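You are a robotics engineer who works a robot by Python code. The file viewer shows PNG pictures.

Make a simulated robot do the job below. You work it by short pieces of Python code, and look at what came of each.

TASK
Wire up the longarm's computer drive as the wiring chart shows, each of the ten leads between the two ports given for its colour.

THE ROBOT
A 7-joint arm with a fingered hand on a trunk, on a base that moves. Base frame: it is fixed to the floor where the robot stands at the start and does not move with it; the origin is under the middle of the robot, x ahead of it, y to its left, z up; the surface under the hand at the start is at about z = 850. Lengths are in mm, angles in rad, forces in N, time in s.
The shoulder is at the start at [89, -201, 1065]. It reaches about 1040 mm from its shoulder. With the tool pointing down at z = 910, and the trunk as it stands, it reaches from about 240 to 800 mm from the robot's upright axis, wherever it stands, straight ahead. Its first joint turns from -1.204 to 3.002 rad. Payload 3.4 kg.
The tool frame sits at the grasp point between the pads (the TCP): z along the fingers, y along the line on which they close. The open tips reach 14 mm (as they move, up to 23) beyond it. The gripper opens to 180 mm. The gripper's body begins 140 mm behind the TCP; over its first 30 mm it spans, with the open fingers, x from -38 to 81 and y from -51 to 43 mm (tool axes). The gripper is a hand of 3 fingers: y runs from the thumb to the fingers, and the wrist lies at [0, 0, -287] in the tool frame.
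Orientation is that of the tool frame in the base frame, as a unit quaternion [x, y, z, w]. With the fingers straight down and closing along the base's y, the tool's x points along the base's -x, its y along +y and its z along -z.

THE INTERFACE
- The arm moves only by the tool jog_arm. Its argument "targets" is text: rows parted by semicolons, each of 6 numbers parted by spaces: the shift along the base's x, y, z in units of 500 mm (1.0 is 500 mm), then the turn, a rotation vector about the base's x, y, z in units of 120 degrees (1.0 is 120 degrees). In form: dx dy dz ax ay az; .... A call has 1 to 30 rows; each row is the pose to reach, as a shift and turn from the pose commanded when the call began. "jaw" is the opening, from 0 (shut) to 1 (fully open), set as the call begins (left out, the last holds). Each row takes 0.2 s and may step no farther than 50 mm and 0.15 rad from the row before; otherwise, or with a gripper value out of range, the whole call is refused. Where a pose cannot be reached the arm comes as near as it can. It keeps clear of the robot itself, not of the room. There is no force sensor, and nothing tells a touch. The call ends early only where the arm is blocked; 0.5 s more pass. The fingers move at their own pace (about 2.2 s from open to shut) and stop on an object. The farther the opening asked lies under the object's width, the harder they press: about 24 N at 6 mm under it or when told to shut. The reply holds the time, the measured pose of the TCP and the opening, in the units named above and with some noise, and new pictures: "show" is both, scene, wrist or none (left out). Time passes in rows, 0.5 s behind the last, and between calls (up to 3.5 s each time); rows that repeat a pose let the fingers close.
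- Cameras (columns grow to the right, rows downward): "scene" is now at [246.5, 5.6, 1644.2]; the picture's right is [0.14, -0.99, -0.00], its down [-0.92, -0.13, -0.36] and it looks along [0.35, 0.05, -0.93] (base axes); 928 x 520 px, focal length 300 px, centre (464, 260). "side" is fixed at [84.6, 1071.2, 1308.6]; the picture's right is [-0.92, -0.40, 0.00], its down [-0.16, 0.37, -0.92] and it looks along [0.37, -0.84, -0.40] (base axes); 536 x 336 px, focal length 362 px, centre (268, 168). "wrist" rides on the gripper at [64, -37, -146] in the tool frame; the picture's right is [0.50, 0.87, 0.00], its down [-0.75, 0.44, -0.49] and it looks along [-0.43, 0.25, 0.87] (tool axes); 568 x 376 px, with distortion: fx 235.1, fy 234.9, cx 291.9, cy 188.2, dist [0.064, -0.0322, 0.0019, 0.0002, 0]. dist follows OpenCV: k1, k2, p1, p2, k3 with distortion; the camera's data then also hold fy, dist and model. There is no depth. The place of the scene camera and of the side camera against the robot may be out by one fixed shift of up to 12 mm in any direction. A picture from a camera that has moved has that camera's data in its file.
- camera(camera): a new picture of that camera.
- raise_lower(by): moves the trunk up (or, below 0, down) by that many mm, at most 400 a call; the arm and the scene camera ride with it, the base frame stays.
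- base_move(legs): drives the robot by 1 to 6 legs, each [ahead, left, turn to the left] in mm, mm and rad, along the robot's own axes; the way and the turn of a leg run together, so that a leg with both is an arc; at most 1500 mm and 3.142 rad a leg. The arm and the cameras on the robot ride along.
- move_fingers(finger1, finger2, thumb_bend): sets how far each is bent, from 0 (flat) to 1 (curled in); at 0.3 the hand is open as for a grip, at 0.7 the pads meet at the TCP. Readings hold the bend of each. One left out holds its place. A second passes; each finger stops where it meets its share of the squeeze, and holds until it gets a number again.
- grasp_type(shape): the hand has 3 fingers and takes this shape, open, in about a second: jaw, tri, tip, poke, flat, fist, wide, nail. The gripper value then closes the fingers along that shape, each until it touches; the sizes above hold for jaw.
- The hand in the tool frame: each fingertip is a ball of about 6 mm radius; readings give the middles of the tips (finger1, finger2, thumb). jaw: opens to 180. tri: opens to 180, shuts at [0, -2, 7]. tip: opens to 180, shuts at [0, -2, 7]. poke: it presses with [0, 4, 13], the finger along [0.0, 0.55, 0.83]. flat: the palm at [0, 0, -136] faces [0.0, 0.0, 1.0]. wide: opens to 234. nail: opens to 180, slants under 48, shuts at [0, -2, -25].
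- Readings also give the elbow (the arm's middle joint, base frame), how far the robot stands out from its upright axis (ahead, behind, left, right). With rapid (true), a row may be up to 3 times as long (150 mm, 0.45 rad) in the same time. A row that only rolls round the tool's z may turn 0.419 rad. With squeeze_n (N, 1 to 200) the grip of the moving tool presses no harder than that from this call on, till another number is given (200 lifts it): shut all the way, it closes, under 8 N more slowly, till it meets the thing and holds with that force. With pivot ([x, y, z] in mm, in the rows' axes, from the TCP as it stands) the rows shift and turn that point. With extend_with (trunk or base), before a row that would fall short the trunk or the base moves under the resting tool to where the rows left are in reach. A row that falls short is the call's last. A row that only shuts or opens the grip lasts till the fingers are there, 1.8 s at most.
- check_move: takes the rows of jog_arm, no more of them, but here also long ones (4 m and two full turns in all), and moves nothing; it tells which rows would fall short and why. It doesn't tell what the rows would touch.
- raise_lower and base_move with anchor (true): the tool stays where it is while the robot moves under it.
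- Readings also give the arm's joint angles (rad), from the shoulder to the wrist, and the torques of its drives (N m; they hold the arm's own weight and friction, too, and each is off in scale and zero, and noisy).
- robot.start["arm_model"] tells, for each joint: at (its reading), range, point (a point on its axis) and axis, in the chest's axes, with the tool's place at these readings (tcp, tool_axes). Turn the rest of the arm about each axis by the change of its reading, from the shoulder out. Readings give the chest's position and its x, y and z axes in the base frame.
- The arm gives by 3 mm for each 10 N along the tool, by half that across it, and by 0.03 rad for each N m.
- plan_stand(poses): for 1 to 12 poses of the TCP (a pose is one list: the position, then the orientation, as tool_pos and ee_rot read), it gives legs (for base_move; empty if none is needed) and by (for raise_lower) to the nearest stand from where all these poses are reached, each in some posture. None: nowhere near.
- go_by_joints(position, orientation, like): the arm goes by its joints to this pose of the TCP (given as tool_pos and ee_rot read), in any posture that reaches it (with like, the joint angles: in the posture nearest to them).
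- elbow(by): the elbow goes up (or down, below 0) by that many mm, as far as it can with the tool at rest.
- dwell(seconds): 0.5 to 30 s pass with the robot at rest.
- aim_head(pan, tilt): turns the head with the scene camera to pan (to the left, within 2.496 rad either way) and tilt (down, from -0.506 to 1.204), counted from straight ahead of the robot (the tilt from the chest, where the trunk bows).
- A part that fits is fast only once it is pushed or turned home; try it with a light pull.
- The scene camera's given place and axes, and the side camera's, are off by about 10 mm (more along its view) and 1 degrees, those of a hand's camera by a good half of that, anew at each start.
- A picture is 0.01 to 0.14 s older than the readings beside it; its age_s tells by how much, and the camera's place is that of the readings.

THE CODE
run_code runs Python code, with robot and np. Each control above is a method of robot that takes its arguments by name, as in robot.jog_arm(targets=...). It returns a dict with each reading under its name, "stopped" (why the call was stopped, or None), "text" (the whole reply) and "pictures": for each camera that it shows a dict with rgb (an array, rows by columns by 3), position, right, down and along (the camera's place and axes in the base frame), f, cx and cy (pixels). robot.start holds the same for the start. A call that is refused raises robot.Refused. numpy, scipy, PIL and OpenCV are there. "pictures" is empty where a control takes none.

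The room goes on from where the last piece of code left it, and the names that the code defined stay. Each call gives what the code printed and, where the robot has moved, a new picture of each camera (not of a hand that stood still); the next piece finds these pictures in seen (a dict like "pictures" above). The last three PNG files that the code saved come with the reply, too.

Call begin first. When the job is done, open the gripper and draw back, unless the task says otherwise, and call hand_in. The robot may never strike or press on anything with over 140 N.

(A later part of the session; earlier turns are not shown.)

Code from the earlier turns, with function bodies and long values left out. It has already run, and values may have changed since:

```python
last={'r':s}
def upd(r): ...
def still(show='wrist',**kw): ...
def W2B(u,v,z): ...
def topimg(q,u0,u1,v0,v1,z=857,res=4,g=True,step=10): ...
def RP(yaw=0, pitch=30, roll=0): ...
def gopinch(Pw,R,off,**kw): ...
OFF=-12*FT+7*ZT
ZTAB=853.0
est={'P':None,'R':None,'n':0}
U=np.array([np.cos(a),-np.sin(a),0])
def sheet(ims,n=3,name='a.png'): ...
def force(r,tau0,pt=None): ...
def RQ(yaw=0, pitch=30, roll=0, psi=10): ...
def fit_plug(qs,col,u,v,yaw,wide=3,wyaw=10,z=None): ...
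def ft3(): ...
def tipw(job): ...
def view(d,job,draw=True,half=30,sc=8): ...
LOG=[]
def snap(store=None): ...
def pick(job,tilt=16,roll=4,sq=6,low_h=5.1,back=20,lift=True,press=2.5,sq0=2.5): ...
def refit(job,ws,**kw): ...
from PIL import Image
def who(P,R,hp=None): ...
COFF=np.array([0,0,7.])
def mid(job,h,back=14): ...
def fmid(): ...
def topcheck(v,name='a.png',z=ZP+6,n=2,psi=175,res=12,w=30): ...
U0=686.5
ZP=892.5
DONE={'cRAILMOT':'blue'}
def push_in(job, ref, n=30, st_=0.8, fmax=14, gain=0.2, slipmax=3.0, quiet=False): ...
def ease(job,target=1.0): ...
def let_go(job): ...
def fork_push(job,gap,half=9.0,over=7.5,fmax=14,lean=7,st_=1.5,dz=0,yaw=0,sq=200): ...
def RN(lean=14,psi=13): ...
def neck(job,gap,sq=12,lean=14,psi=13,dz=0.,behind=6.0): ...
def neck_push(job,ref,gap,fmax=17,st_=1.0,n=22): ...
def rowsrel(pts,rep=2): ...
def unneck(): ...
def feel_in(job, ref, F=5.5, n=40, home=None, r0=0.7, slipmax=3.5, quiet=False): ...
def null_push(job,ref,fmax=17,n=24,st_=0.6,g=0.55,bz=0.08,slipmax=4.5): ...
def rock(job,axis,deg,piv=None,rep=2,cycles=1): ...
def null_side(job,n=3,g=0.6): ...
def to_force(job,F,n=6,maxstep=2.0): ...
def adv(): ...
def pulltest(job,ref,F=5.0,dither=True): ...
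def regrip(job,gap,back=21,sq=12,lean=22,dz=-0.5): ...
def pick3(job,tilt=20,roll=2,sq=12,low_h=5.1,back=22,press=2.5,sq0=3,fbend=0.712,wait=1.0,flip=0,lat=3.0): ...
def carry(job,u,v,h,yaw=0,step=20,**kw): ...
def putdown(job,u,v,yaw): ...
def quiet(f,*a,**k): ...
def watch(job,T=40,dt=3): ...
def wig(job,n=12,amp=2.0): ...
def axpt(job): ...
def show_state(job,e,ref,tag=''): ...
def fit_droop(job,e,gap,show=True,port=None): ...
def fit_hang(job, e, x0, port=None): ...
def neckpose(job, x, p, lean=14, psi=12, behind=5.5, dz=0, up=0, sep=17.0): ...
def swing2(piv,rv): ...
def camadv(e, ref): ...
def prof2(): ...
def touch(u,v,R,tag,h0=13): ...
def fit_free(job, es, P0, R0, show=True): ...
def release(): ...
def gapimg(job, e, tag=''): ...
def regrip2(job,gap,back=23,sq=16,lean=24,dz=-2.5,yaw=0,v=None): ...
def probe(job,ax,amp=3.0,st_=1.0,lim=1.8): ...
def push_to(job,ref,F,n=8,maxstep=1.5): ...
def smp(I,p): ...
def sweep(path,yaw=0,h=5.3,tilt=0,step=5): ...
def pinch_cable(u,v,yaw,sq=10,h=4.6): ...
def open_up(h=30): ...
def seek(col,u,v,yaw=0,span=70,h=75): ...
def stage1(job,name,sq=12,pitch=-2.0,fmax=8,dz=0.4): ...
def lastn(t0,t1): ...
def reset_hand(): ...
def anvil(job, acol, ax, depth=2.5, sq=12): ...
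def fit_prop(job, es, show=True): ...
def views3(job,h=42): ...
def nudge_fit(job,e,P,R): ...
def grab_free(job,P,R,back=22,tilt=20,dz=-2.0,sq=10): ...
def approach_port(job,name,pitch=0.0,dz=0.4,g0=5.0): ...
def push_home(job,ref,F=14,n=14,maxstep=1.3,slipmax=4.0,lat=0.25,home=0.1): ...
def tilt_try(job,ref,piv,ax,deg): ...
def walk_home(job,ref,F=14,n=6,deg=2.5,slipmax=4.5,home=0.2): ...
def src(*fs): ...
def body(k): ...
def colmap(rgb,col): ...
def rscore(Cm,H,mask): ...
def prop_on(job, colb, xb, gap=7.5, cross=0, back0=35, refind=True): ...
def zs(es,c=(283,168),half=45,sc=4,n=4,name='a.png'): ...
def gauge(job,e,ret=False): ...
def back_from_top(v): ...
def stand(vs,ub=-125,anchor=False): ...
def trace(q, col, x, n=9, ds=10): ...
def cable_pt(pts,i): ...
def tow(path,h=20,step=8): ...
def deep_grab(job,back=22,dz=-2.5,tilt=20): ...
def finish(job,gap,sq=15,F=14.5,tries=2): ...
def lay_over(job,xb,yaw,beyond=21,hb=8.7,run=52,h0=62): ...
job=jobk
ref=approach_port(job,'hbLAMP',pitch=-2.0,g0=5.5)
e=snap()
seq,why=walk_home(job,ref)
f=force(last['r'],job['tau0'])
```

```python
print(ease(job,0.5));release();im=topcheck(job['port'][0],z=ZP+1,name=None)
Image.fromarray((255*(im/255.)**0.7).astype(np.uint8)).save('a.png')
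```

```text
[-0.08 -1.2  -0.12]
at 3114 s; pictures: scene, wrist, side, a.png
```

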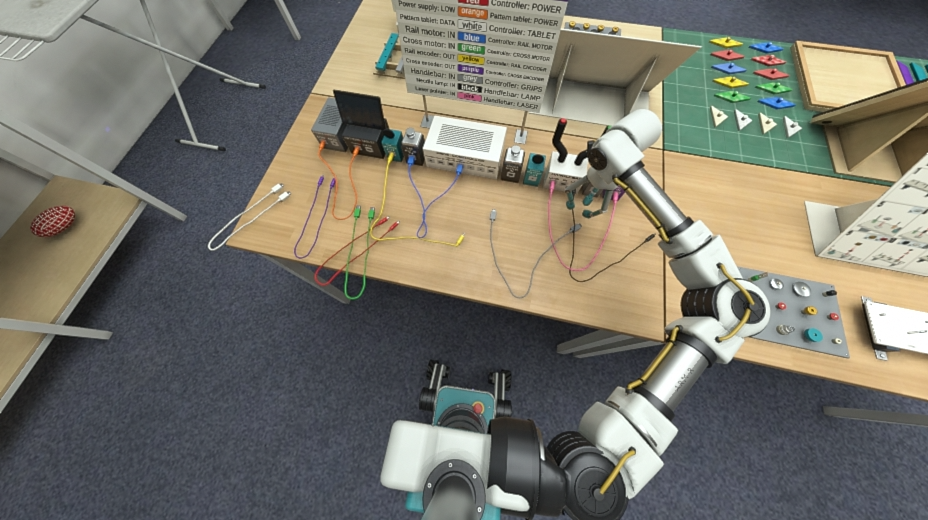

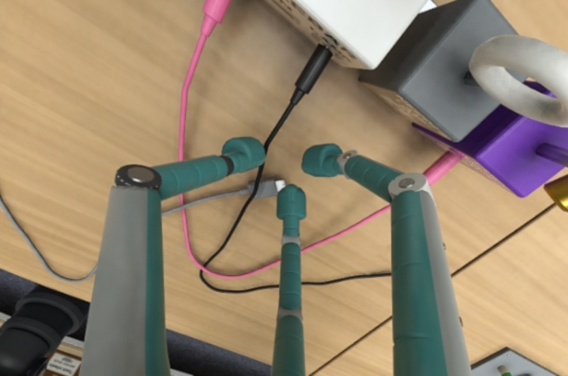

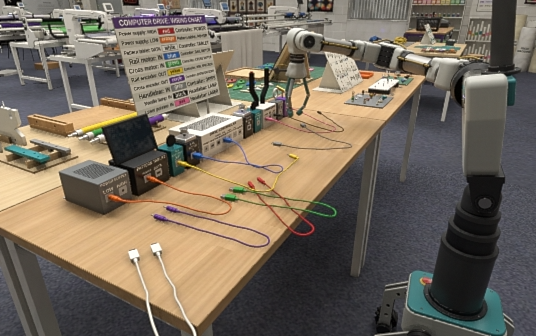

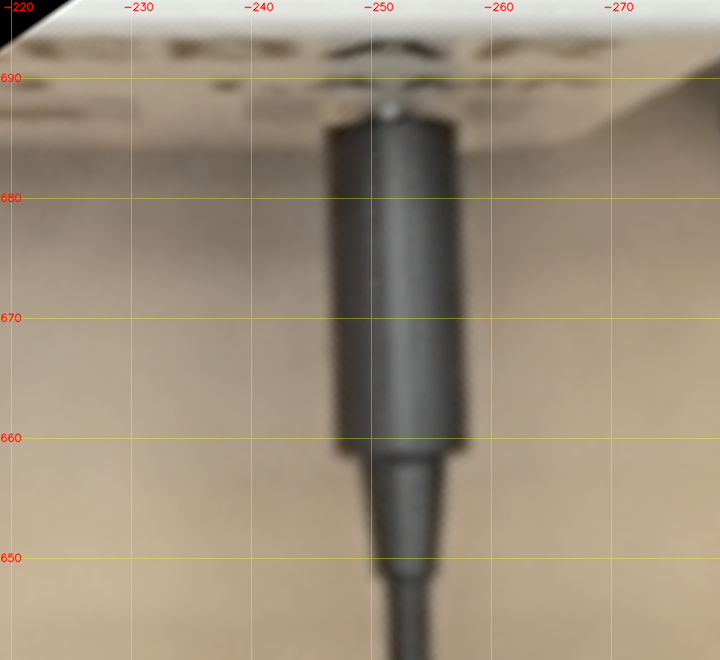

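```python
gopinch(W2B(U0-82,-269,925),RQ(0,3,0,90),COFF)
g=regrip2(job,1.3,back=25.5,sq=15,dz=-2.0);print(null_side(job));ref=snap();show_state(job,ref,ref)
seq,why=walk_home(job,ref,F=15,n=4,home=-5)
print(ease(job,0));null_side(job);e=pulltest(job,ref,5,dither=False)
sheet([gauge(job,x,True)[1] for x in [g[1],seq[0],seq[-1],e]],4,'b.png')
release();im=topcheck(job['port'][0],z=ZP+1,name=None)
Image.fromarray((255*(im/255.)**0.7).astype(np.uint8)).save('a.png')
```

```text
fit [ 674.47 -246.98   11.29] 0.36 [[5.9, 4.6, 7.4], [-6.0, 4.2, 6.9], [0.3, -21.5, 7.0]]
fit [ 671.95 -247.69   -2.29] 0.46
4 N [[4.9, 0.2, 7.3], [-4.3, 1.1, 6.6], [0.3, -19.8, 5.6]] [ 0.8  0.1 -0.3]
10 N [[4.0, -1.3, 6.4], [-3.5, 0.7, 7.1], [0.4, -18.7, 5.8]] [ 0.7 -0.4  0.4]
15 N [[2.9, -1.7, 7.2], [-3.5, 0.7, 7.1], [0.0, -18.3, 6.3]] [ 0.5 -0.8  0.2]
[ 0.5  0.2 -0.4]
 F [ 0.4  0.2 -0.6] slip 0.0 depth 8.2 [[2.9, -1.7, 7.2], [-3.5, 0.7, 7.1], [0.0, -18.3, 6.3]]
push F [-15.6  -0.1   1.9] slip 3.5 depth 8.7 gauge 9.7 force | rock F [-15.   -0.6   1.6] slip 4.0 depth 8.5 gauge 1.0 [0.0, -18.3, 6.3]
push F [-15.5  -0.6   1.8] slip 4.0 depth 8.3 gauge 0.9 force | rock F [-15.1  -1.1   2.3] slip 4.2 depth 8.2 gauge 0.9 [0.0, -18.3, 6.3]
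push F [-15.   -1.    2.4] slip 4.2 depth 8.2 gauge 0.3 force | rock F [-12.2  -1.5   0.8] slip 4.3 depth 9.1 gauge 9.9 [0.0, -18.3, 6.3]
push F [-16.2  -0.6   2.1] slip 4.6 depth 8.7 gauge 0.8 slip | 
end: slip
[ 0.85 -1.08  1.08]
pull (N, moved mm): [(3.6, -0.2), (5.6, 0.2)]
at 3161 s; pictures: scene, wrist, side, b.png, a.png
```

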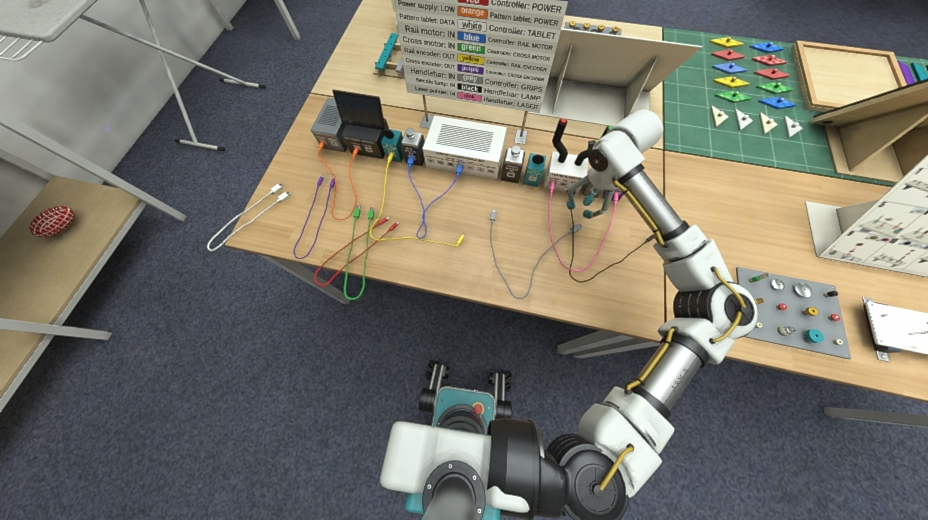

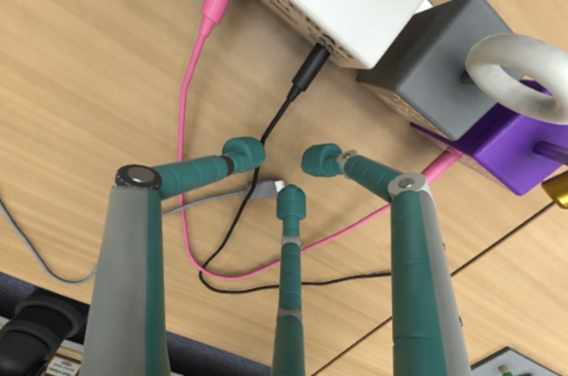

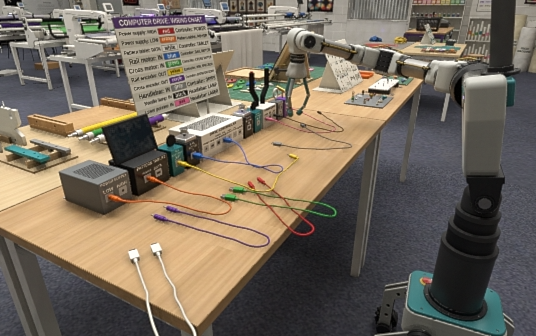

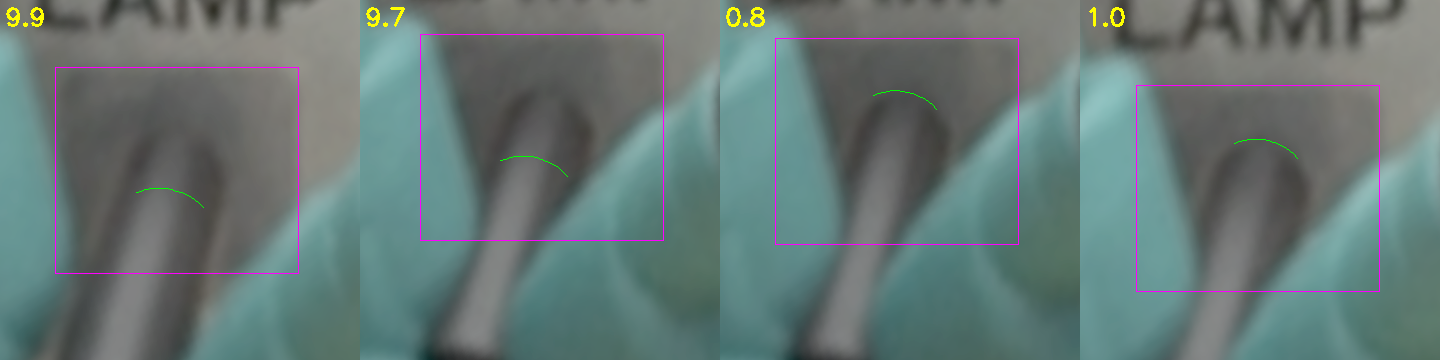

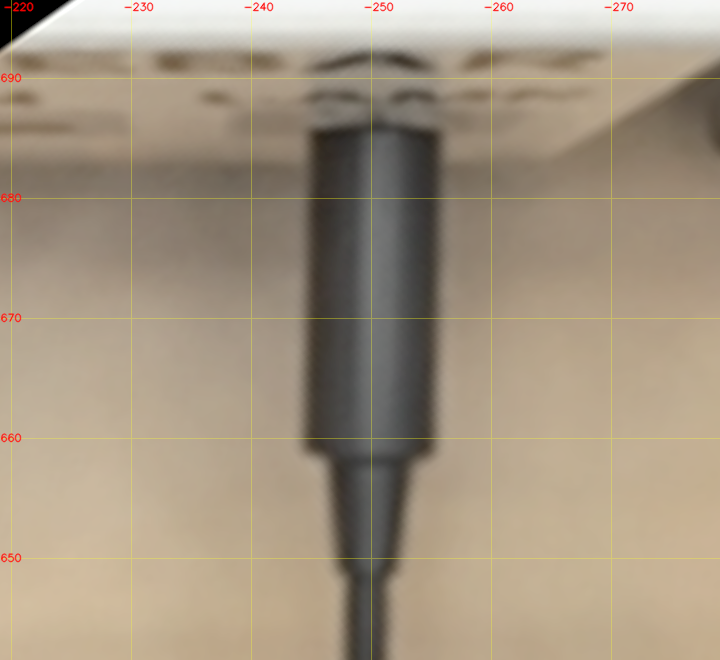

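```python
DONE['hbLAMP']='black'
back_from_top(-250)
stand(-350)
gopinch(W2B(585,-290,ZTAB+75),RP(0,10),OFF);d=snap()
xg=fit_plug([d['q']],'grey',561.6,-277,-43,wide=5)[0];print(xg)
Image.fromarray(topimg(d['q'],420,660,-420,-170,z=ZTAB+4,res=3)).save('a.png')
job=seek('black',580,-505,span=60,h=70)
pts=trace(LOG[-1]['q'],'black',job['x']);print(np.round(pts))
```

```text
base at [-138.1, -135.0, -0.012] tool [ 535. -332.  966.]
[ 561.49 -276.77  -43.42]
black [ 576.99 -496.99  -41.56] 0.59
[[ 559. -481.]
 [ 552. -474.]
 [ 545. -468.]
 [ 537. -461.]
 [ 530. -455.]
 [ 522. -448.]
 [ 515. -441.]
 [ 507. -434.]
 [ 500. -428.]
 [ 492. -421.]]
at 3183 s; pictures: scene, wrist, side, a.png, b.png
```

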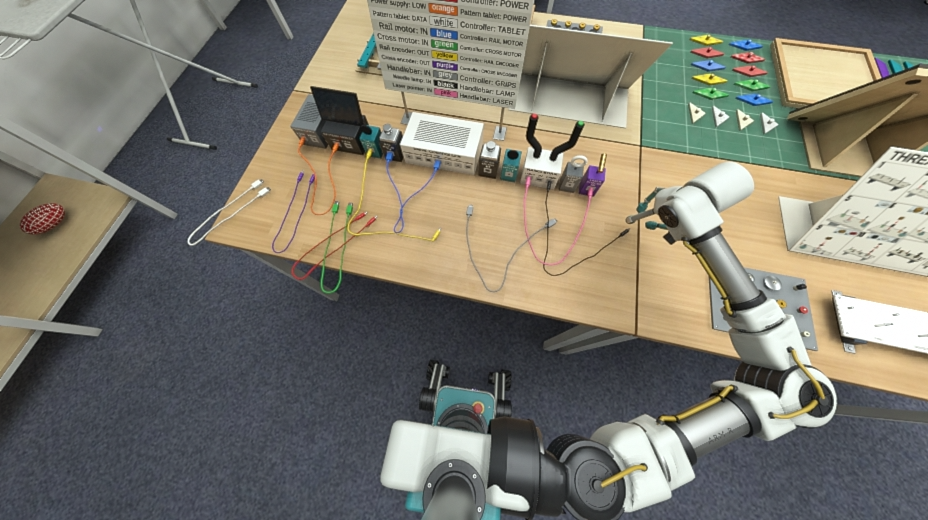

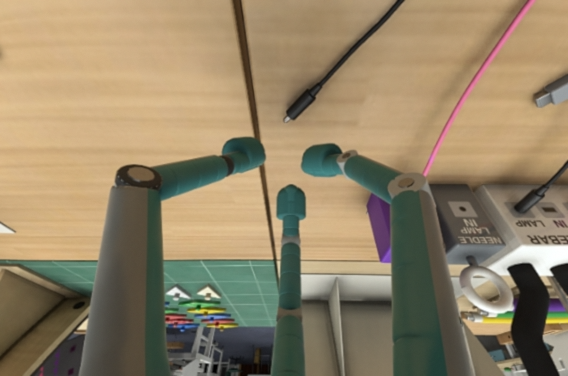

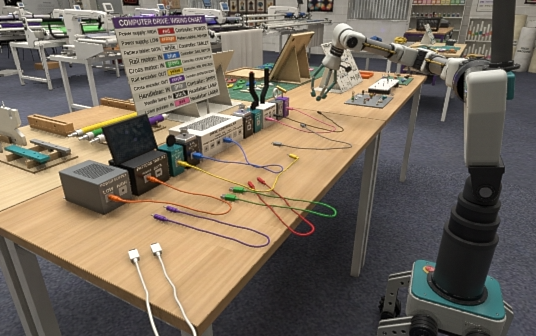

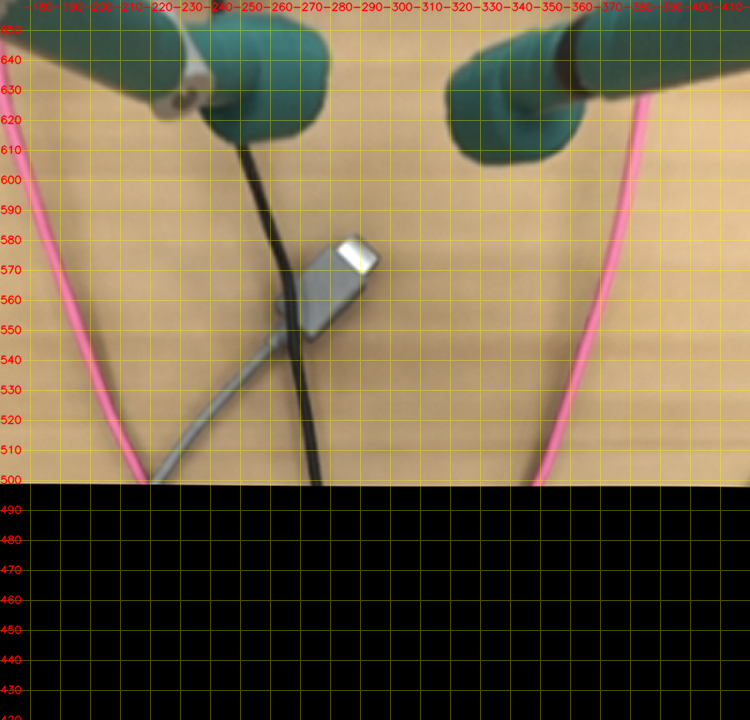

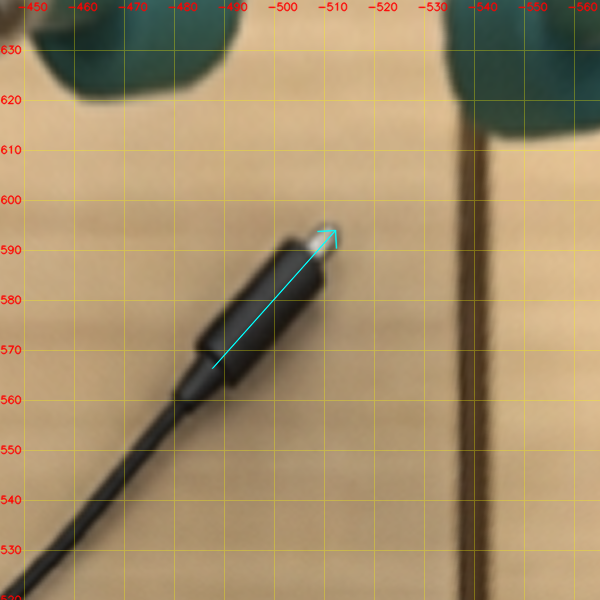

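```python
job.pop('port',None)
c=cable_pt(pts,4);es=pinch_cable(*c)
tow([(c[0]+8,c[1]-6,c[2])],h=40);tow([(c[0]+15,c[1],c[2])],h=85)
e=tow([(560,-390,-25),(585,-310,-5)],h=88,step=14)
s=lay_over(job,[566,-284],0,hb=10.5,h0=70)
```

```text
[[2.0, 1.9, 8.1], [-2.9, 1.9, 8.3], [0.2, -7.0, 6.7]]
[[2.0, 1.9, 8.1], [-2.9, 1.9, 8.3], [0.2, -7.0, 6.7]]
lies at [ 632.5 -285.3   57.6] 0.46
at 3215 s; pictures: scene, wrist, side, b.png
```

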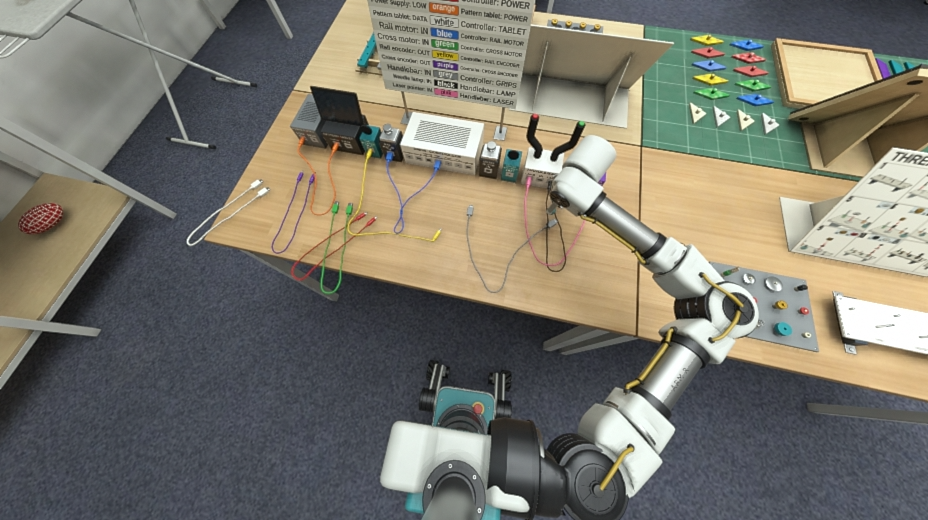

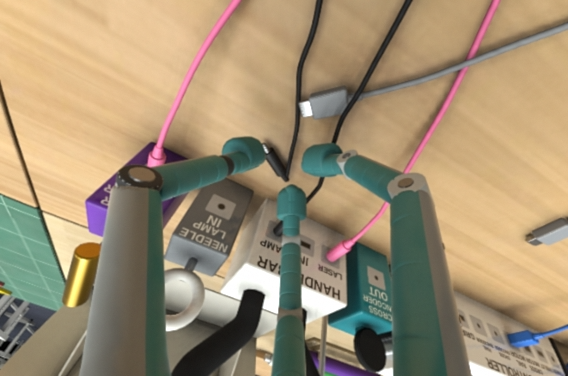

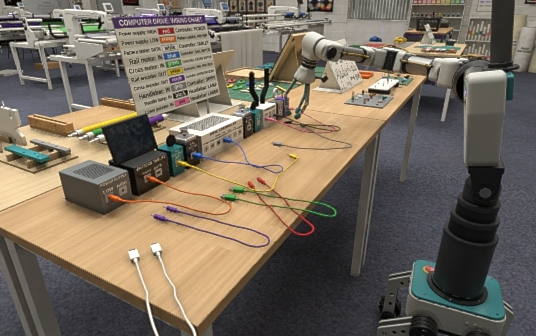

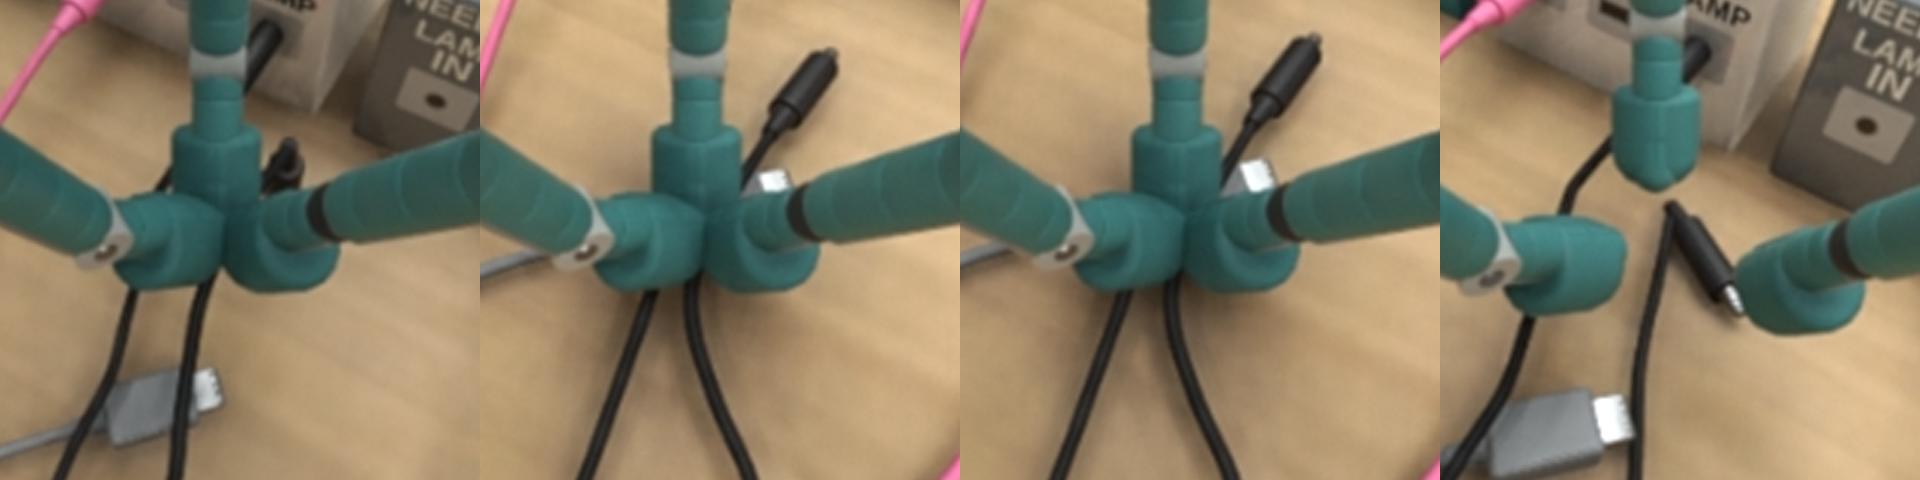

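```python
gopinch(W2B(500,-300,ZTAB+125),RP(0,5),OFF,step=25);d=snap()
im1=topimg(d['q'],360,680,-420,-170,z=ZTAB+3,res=3)
gopinch(W2B(590,-300,ZTAB+135),RP(0,10),OFF,step=25);d2=snap()
im2=topimg(d2['q'],360,680,-420,-170,z=ZTAB+3,res=3)
sheet([im1,im2],2)
```

```text
at 3218 s; pictures: scene, wrist, side, a.png
```

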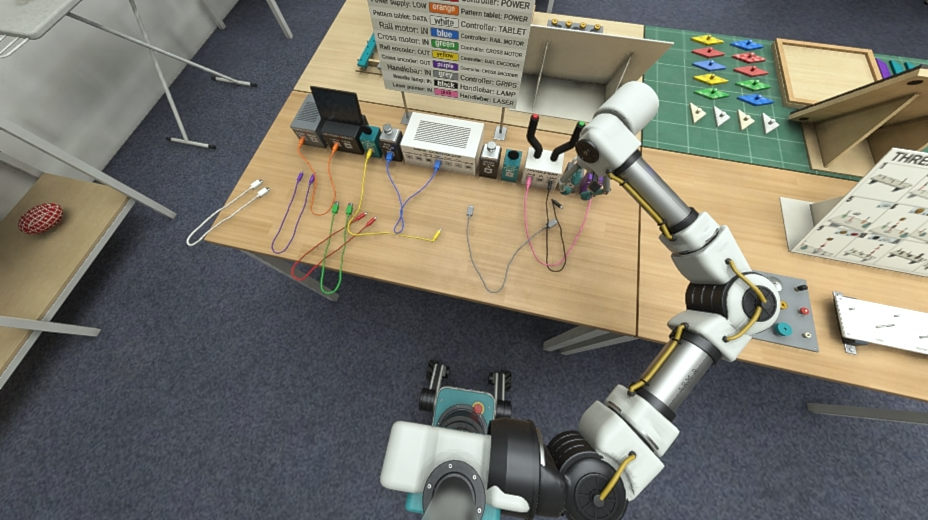

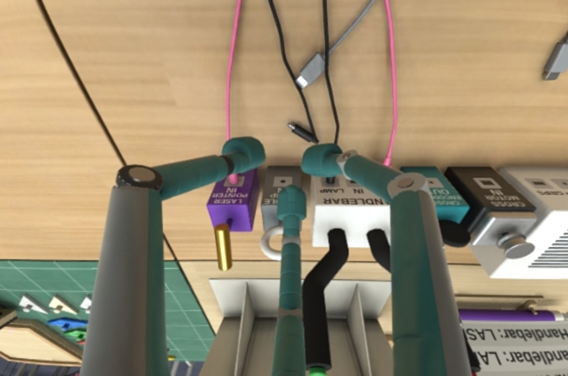

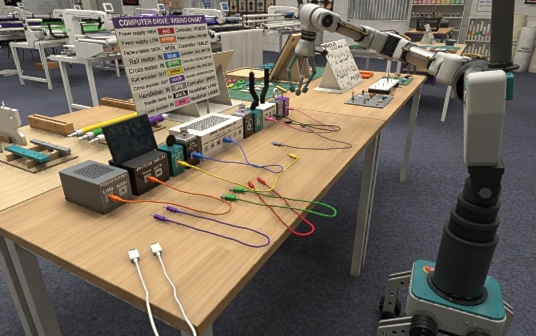

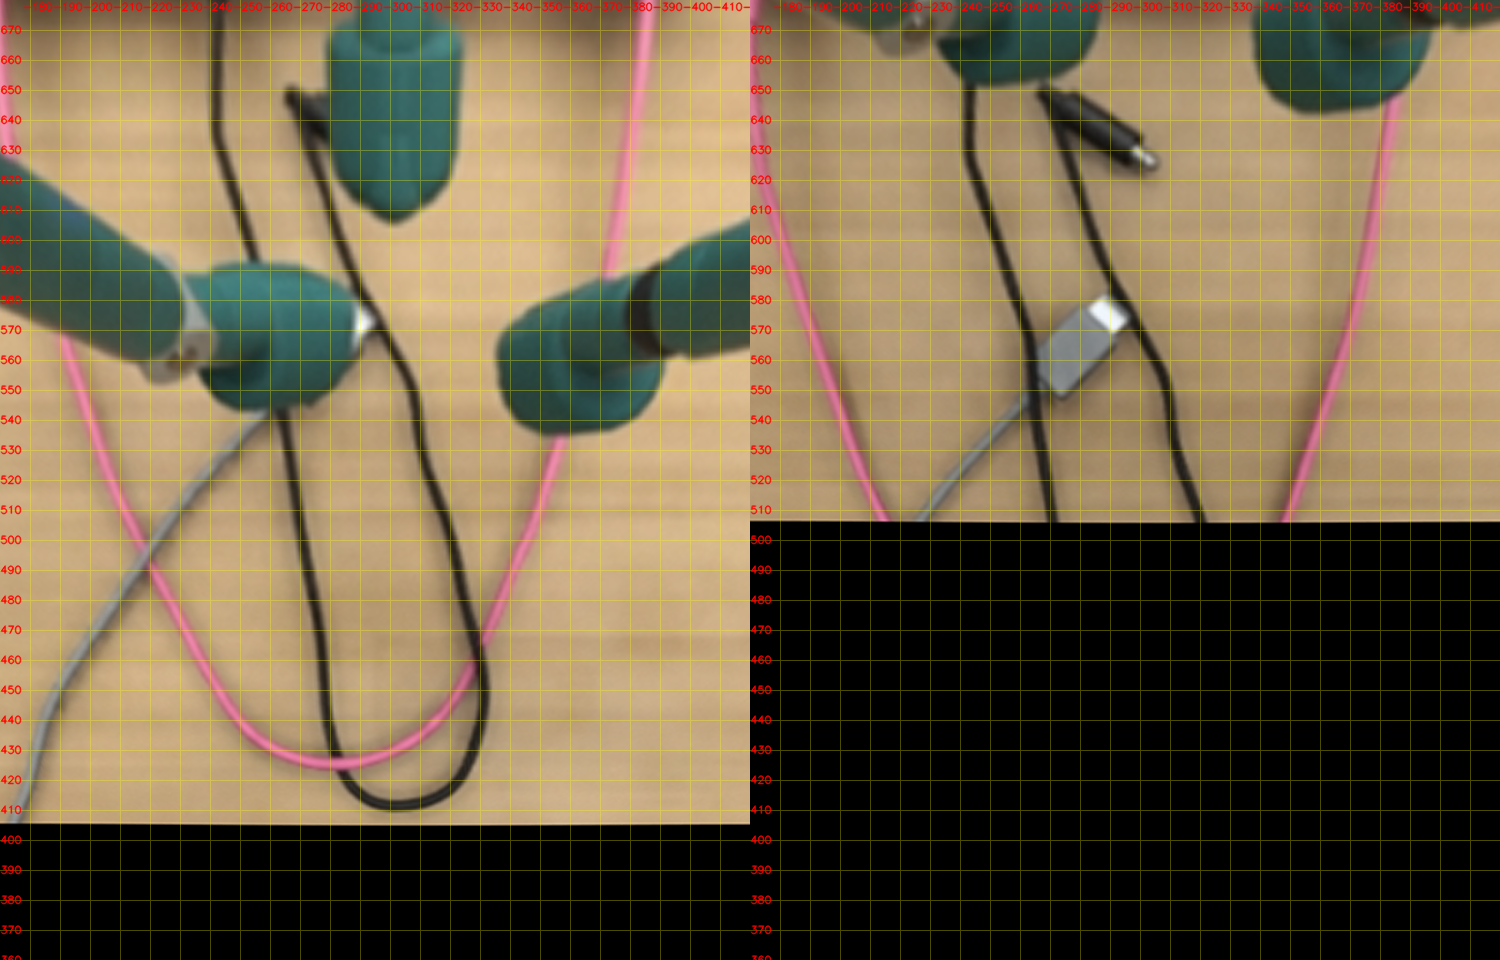

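```python
def lay_down(pf,yaw,ln=40,run=52,h0=70,hend=6):
    d=np.array([np.cos(np.radians(yaw)),np.sin(np.radians(yaw))]);pf=np.array(pf,float)
    tow([(*(pf+run*d),yaw)],h=h0,step=12)
    for s_,h in((run,50),(run*.75,42),(run*.45,33),(run*.2,23),(0,12),(0,hend)): e=tow([(*(pf+s_*d),yaw)],h=h,step=6)
    open_up(25);return e
es=pinch_cable(600,-283.5,22)
tow([(600,-290,15)],h=45);tow([(595,-300,10)],h=100)
e=tow([(575,-400,-30),(545,-490,-55)],h=100,step=14)
e1=lay_down((515,-470),-58,h0=85)
es2=pinch_cable(520,-236,-42)
e2=tow([(505,-222,-42),(490,-205,-42),(478,-192,-40)],h=8,step=5);open_up(25)
gopinch(W2B(500,-330,ZTAB+200),RP(0,5),OFF,step=25);d=snap()
Image.fromarray(topimg(d['q'],380,680,-570,-130,z=ZTAB+3,res=2.5,step=20)).save('a.png')
zs([es[2],e,e1,e2],half=80,sc=3,n=4,name='b.png')
```

```text
[[3.1, 2.5, 7.5], [-4.3, 1.6, 8.3], [-0.9, -7.9, 7.7]]
[[3.1, 2.5, 7.5], [-4.3, 1.6, 8.3], [-0.9, -7.9, 7.7]]
[[3.7, 1.3, 8.2], [-2.3, 1.4, 6.3], [0.1, -9.0, 8.3]]
[[3.7, 1.3, 8.2], [-2.3, 1.4, 6.3], [0.1, -9.0, 8.3]]
at 3273 s; pictures: scene, wrist, side, a.png, b.png
```

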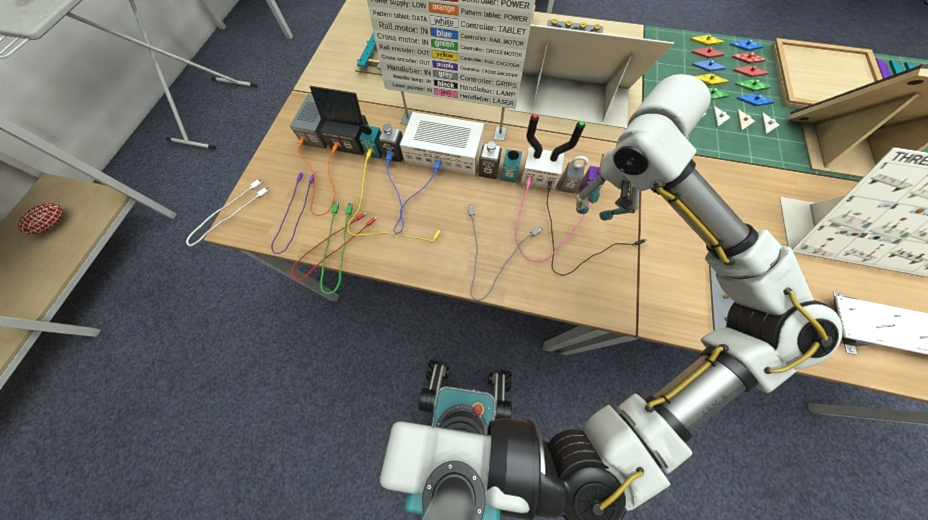

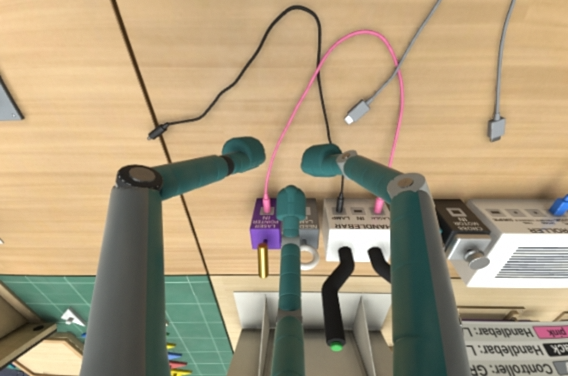

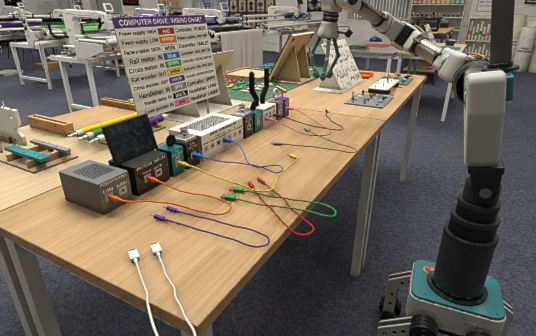

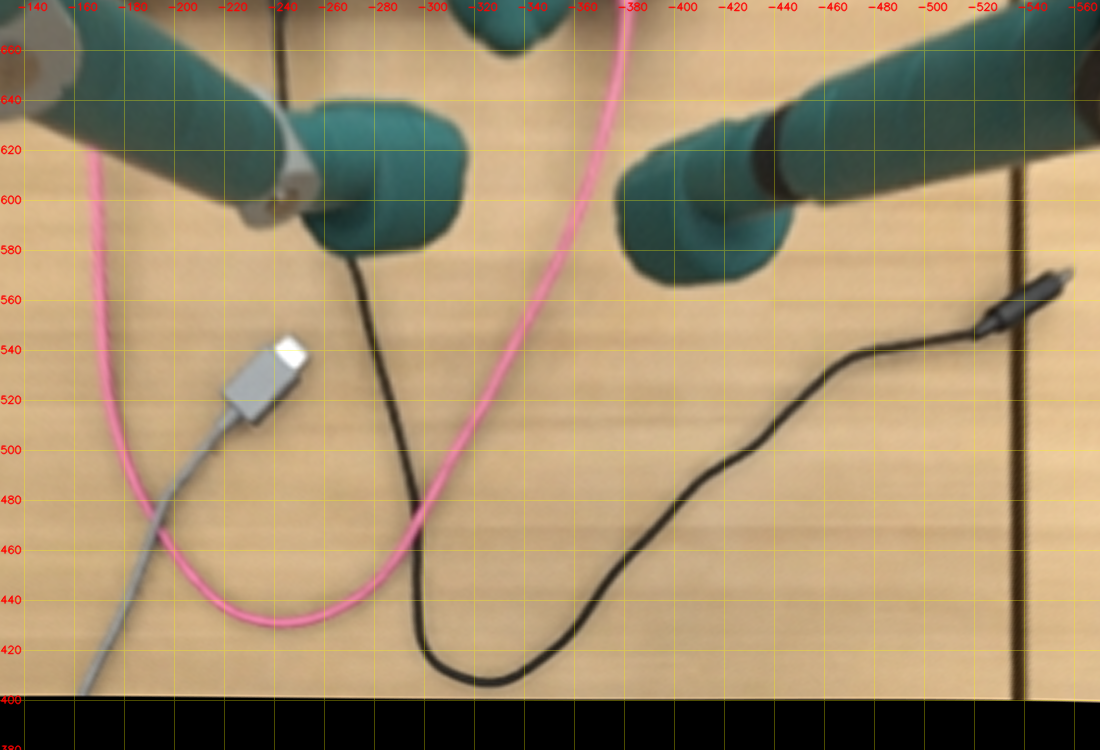

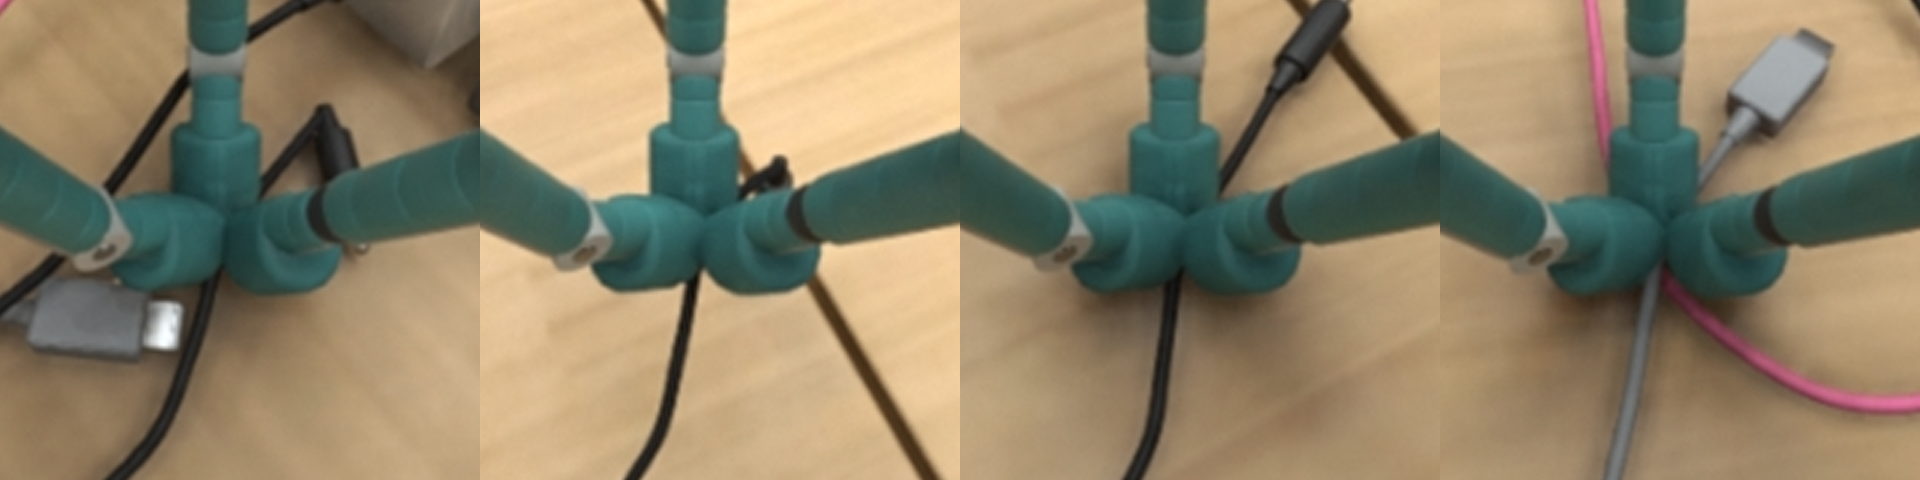

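```python
jobk=job
job=seek('grey',528,-237,span=35,h=60)
gopinch(mid(job,50,19),RQ(job['x'][2],23,0,0),COFF,step=35)
ds=quiet(pick,job,tilt=23,roll=0,sq=20,back=19,press=1.0,sq0=3)
refit(job,[ds[-1]['w'],snap()['w']]);job['ref0']=ds[-1]
carry(job,550,-270,55,yaw=-55,step=10)
carry(job,580,-380,65,yaw=-70,step=12)
carry(job,597,-468,45,yaw=-72,step=12)
putdown(job,588,-447,-72)
jobg=job
gopinch(W2B(560,-470,ZTAB+90),RP(0,8),OFF);d=snap()
xk=fit_plug([d['q']],'black',558,-538,-58,wide=6)[0];xg=fit_plug([d['q']],'grey',*jobg['x'],wide=5)[0];pts=trace(d['q'],'black',xk);print(xk,xg,np.round(pts))
Image.fromarray(topimg(d['q'],470,650,-570,-350,z=ZTAB+4,res=4)).save('b.png')
```

```text
grey [ 526.33 -234.73  -43.07] 0.85
hand fit: shift [ 0.71  0.69 -0.07] yaw,pitch,roll [-1.15 -2.56 -1.14] score 7.97 0.50
in hand [-16.37  -7.85  17.79] [-0.9   0.    0.44] tips on plug [[-21.9, 11.9, 2.6], [-16.3, 10.7, 5.6], [-19.7, -14.2, 2.5]]
at [ 550. -270.  908.] held 0.48 [-0.08  0.08  0.99]
at [ 580. -380.  918.] held 0.44 [0.   0.13 0.97]
at [ 597. -468.  898.] held 0.43 [0.02 0.03 0.97]
fit [ 586.77 -445.57  -68.63] 0.75
[ 557.7  -539.38  -57.24] [ 586.46 -445.95  -65.95] [[ 545. -519.]
 [ 545. -509.]
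 [ 543. -500.]
 [ 541. -490.]
 [ 540. -480.]
 [ 537. -470.]
 [ 531. -462.]
 [ 524. -455.]
 [ 517. -448.]
 [ 510. -441.]]
at 3305 s; pictures: scene, wrist, side, b.png
```

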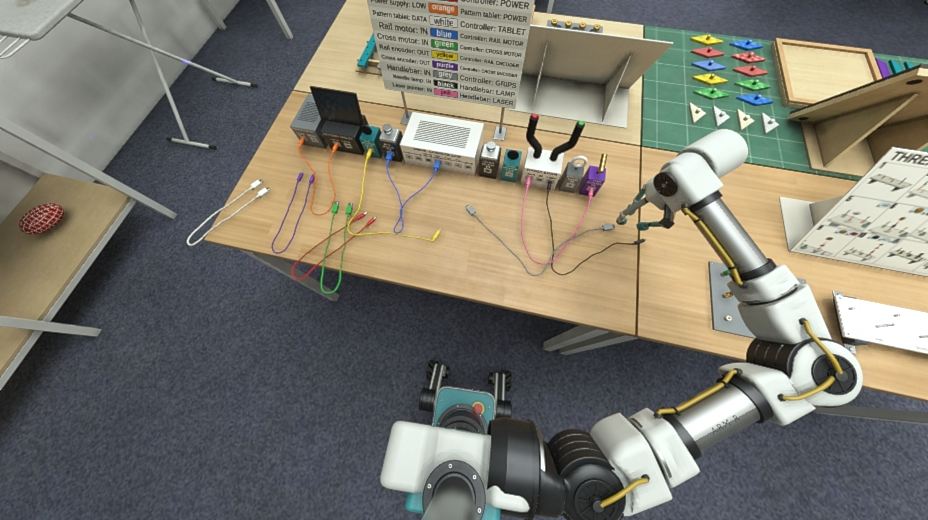

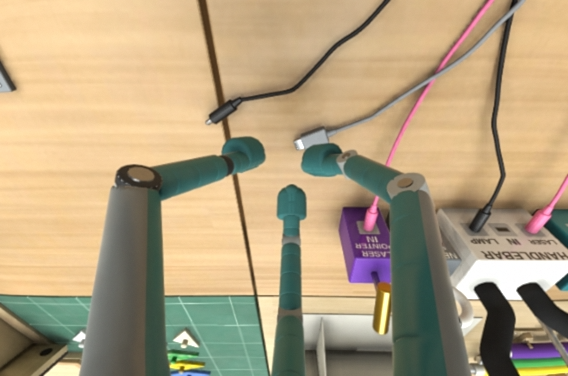

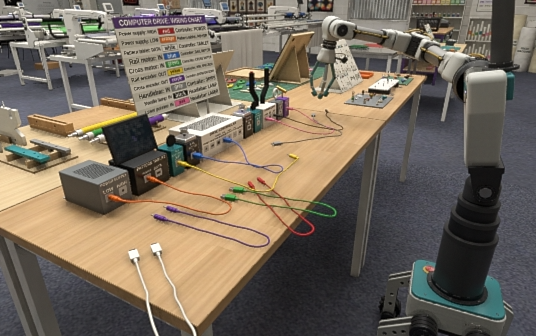

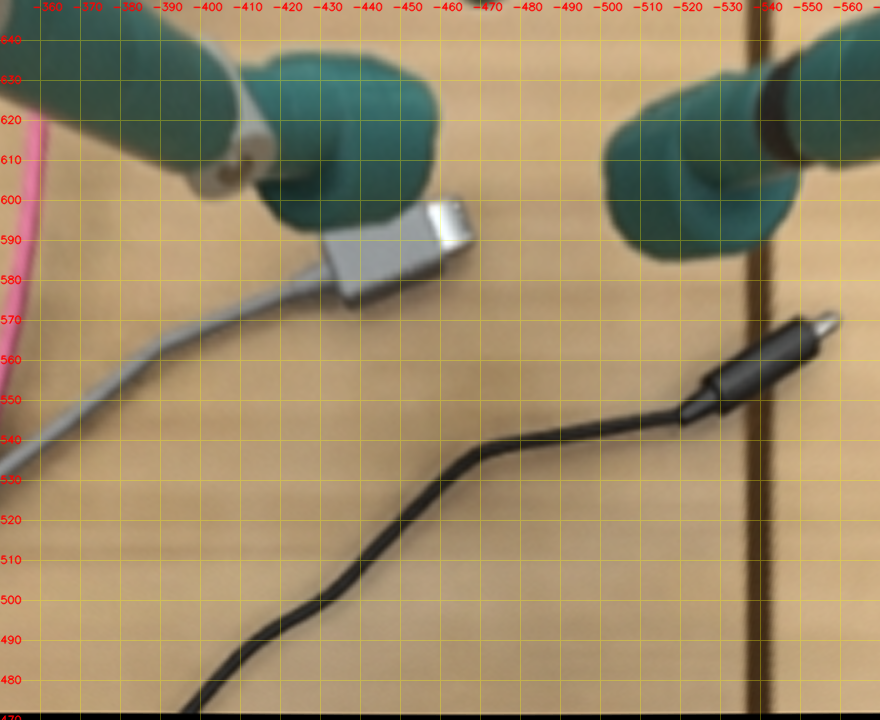

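```python
job=jobk;job['x']=xk
c=cable_pt(pts,4);es=pinch_cable(*c)
tow([(c[0]+3,c[1]-10,c[2])],h=40);tow([(c[0]+10,c[1]-10,c[2]+10)],h=75)
s=lay_over(job,[587,-447],-42,h0=68,beyond=19,run=45)
```

```text
[[2.9, 2.7, 6.5], [-3.3, 2.1, 7.2], [0.8, -6.3, 7.1]]
[[2.9, 2.7, 6.5], [-3.3, 2.1, 7.2], [0.8, -6.3, 7.1]]
lies at [ 627.3 -490.4  -31.4] 0.47
at 3335 s; pictures: scene, wrist, side, b.png
```

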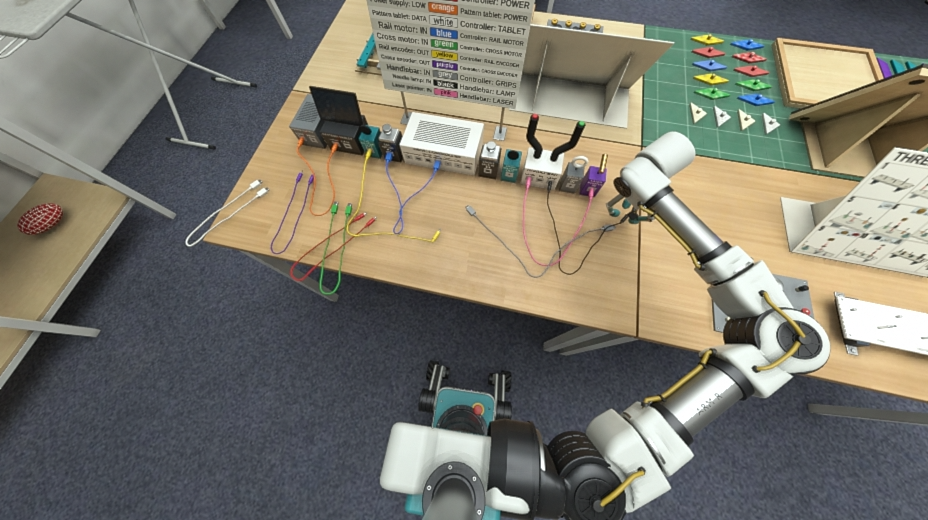

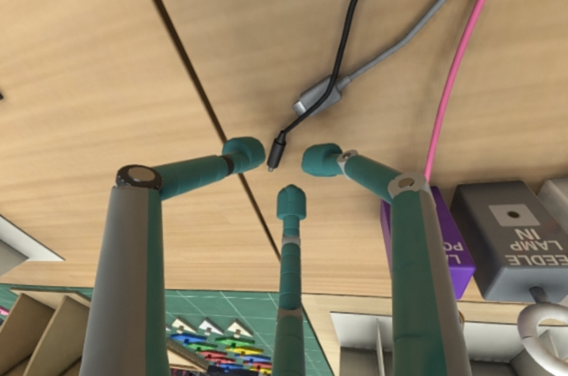

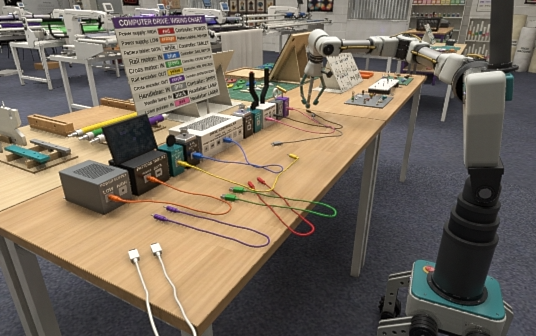

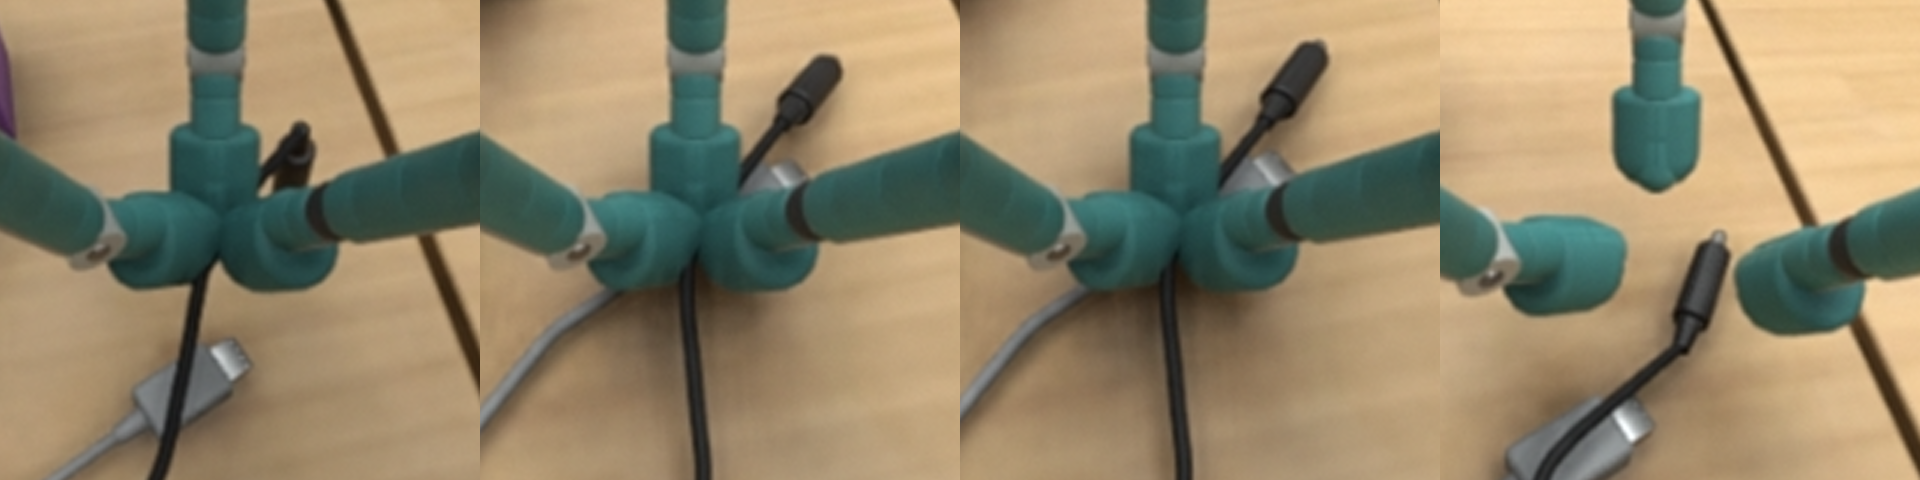

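```python
deep_grab(job)
```

```text
front [ 641.5 -499.4  858.8] pitch -0.5 yaw -31.2 score 5.87; axis at the grip 5.9 over the table
Traceback (most recent call last):
  File "code295", line 1, in <module>
    deep_grab(job)
    ~~~~~~~~~^^^^^
  File "code277", line 4, in deep_grab
    if hg<7.2: sheet(ims,3);raise RuntimeError('not propped enough %.1f'%hg)
                            ^^^^^^^^^^^^^^^^^^^^^^^^^^^^^^^^^^^^^^^^^^^^^^^^
RuntimeError: not propped enough 5.9
at 3345 s; pictures: scene, wrist, side, a.png
```

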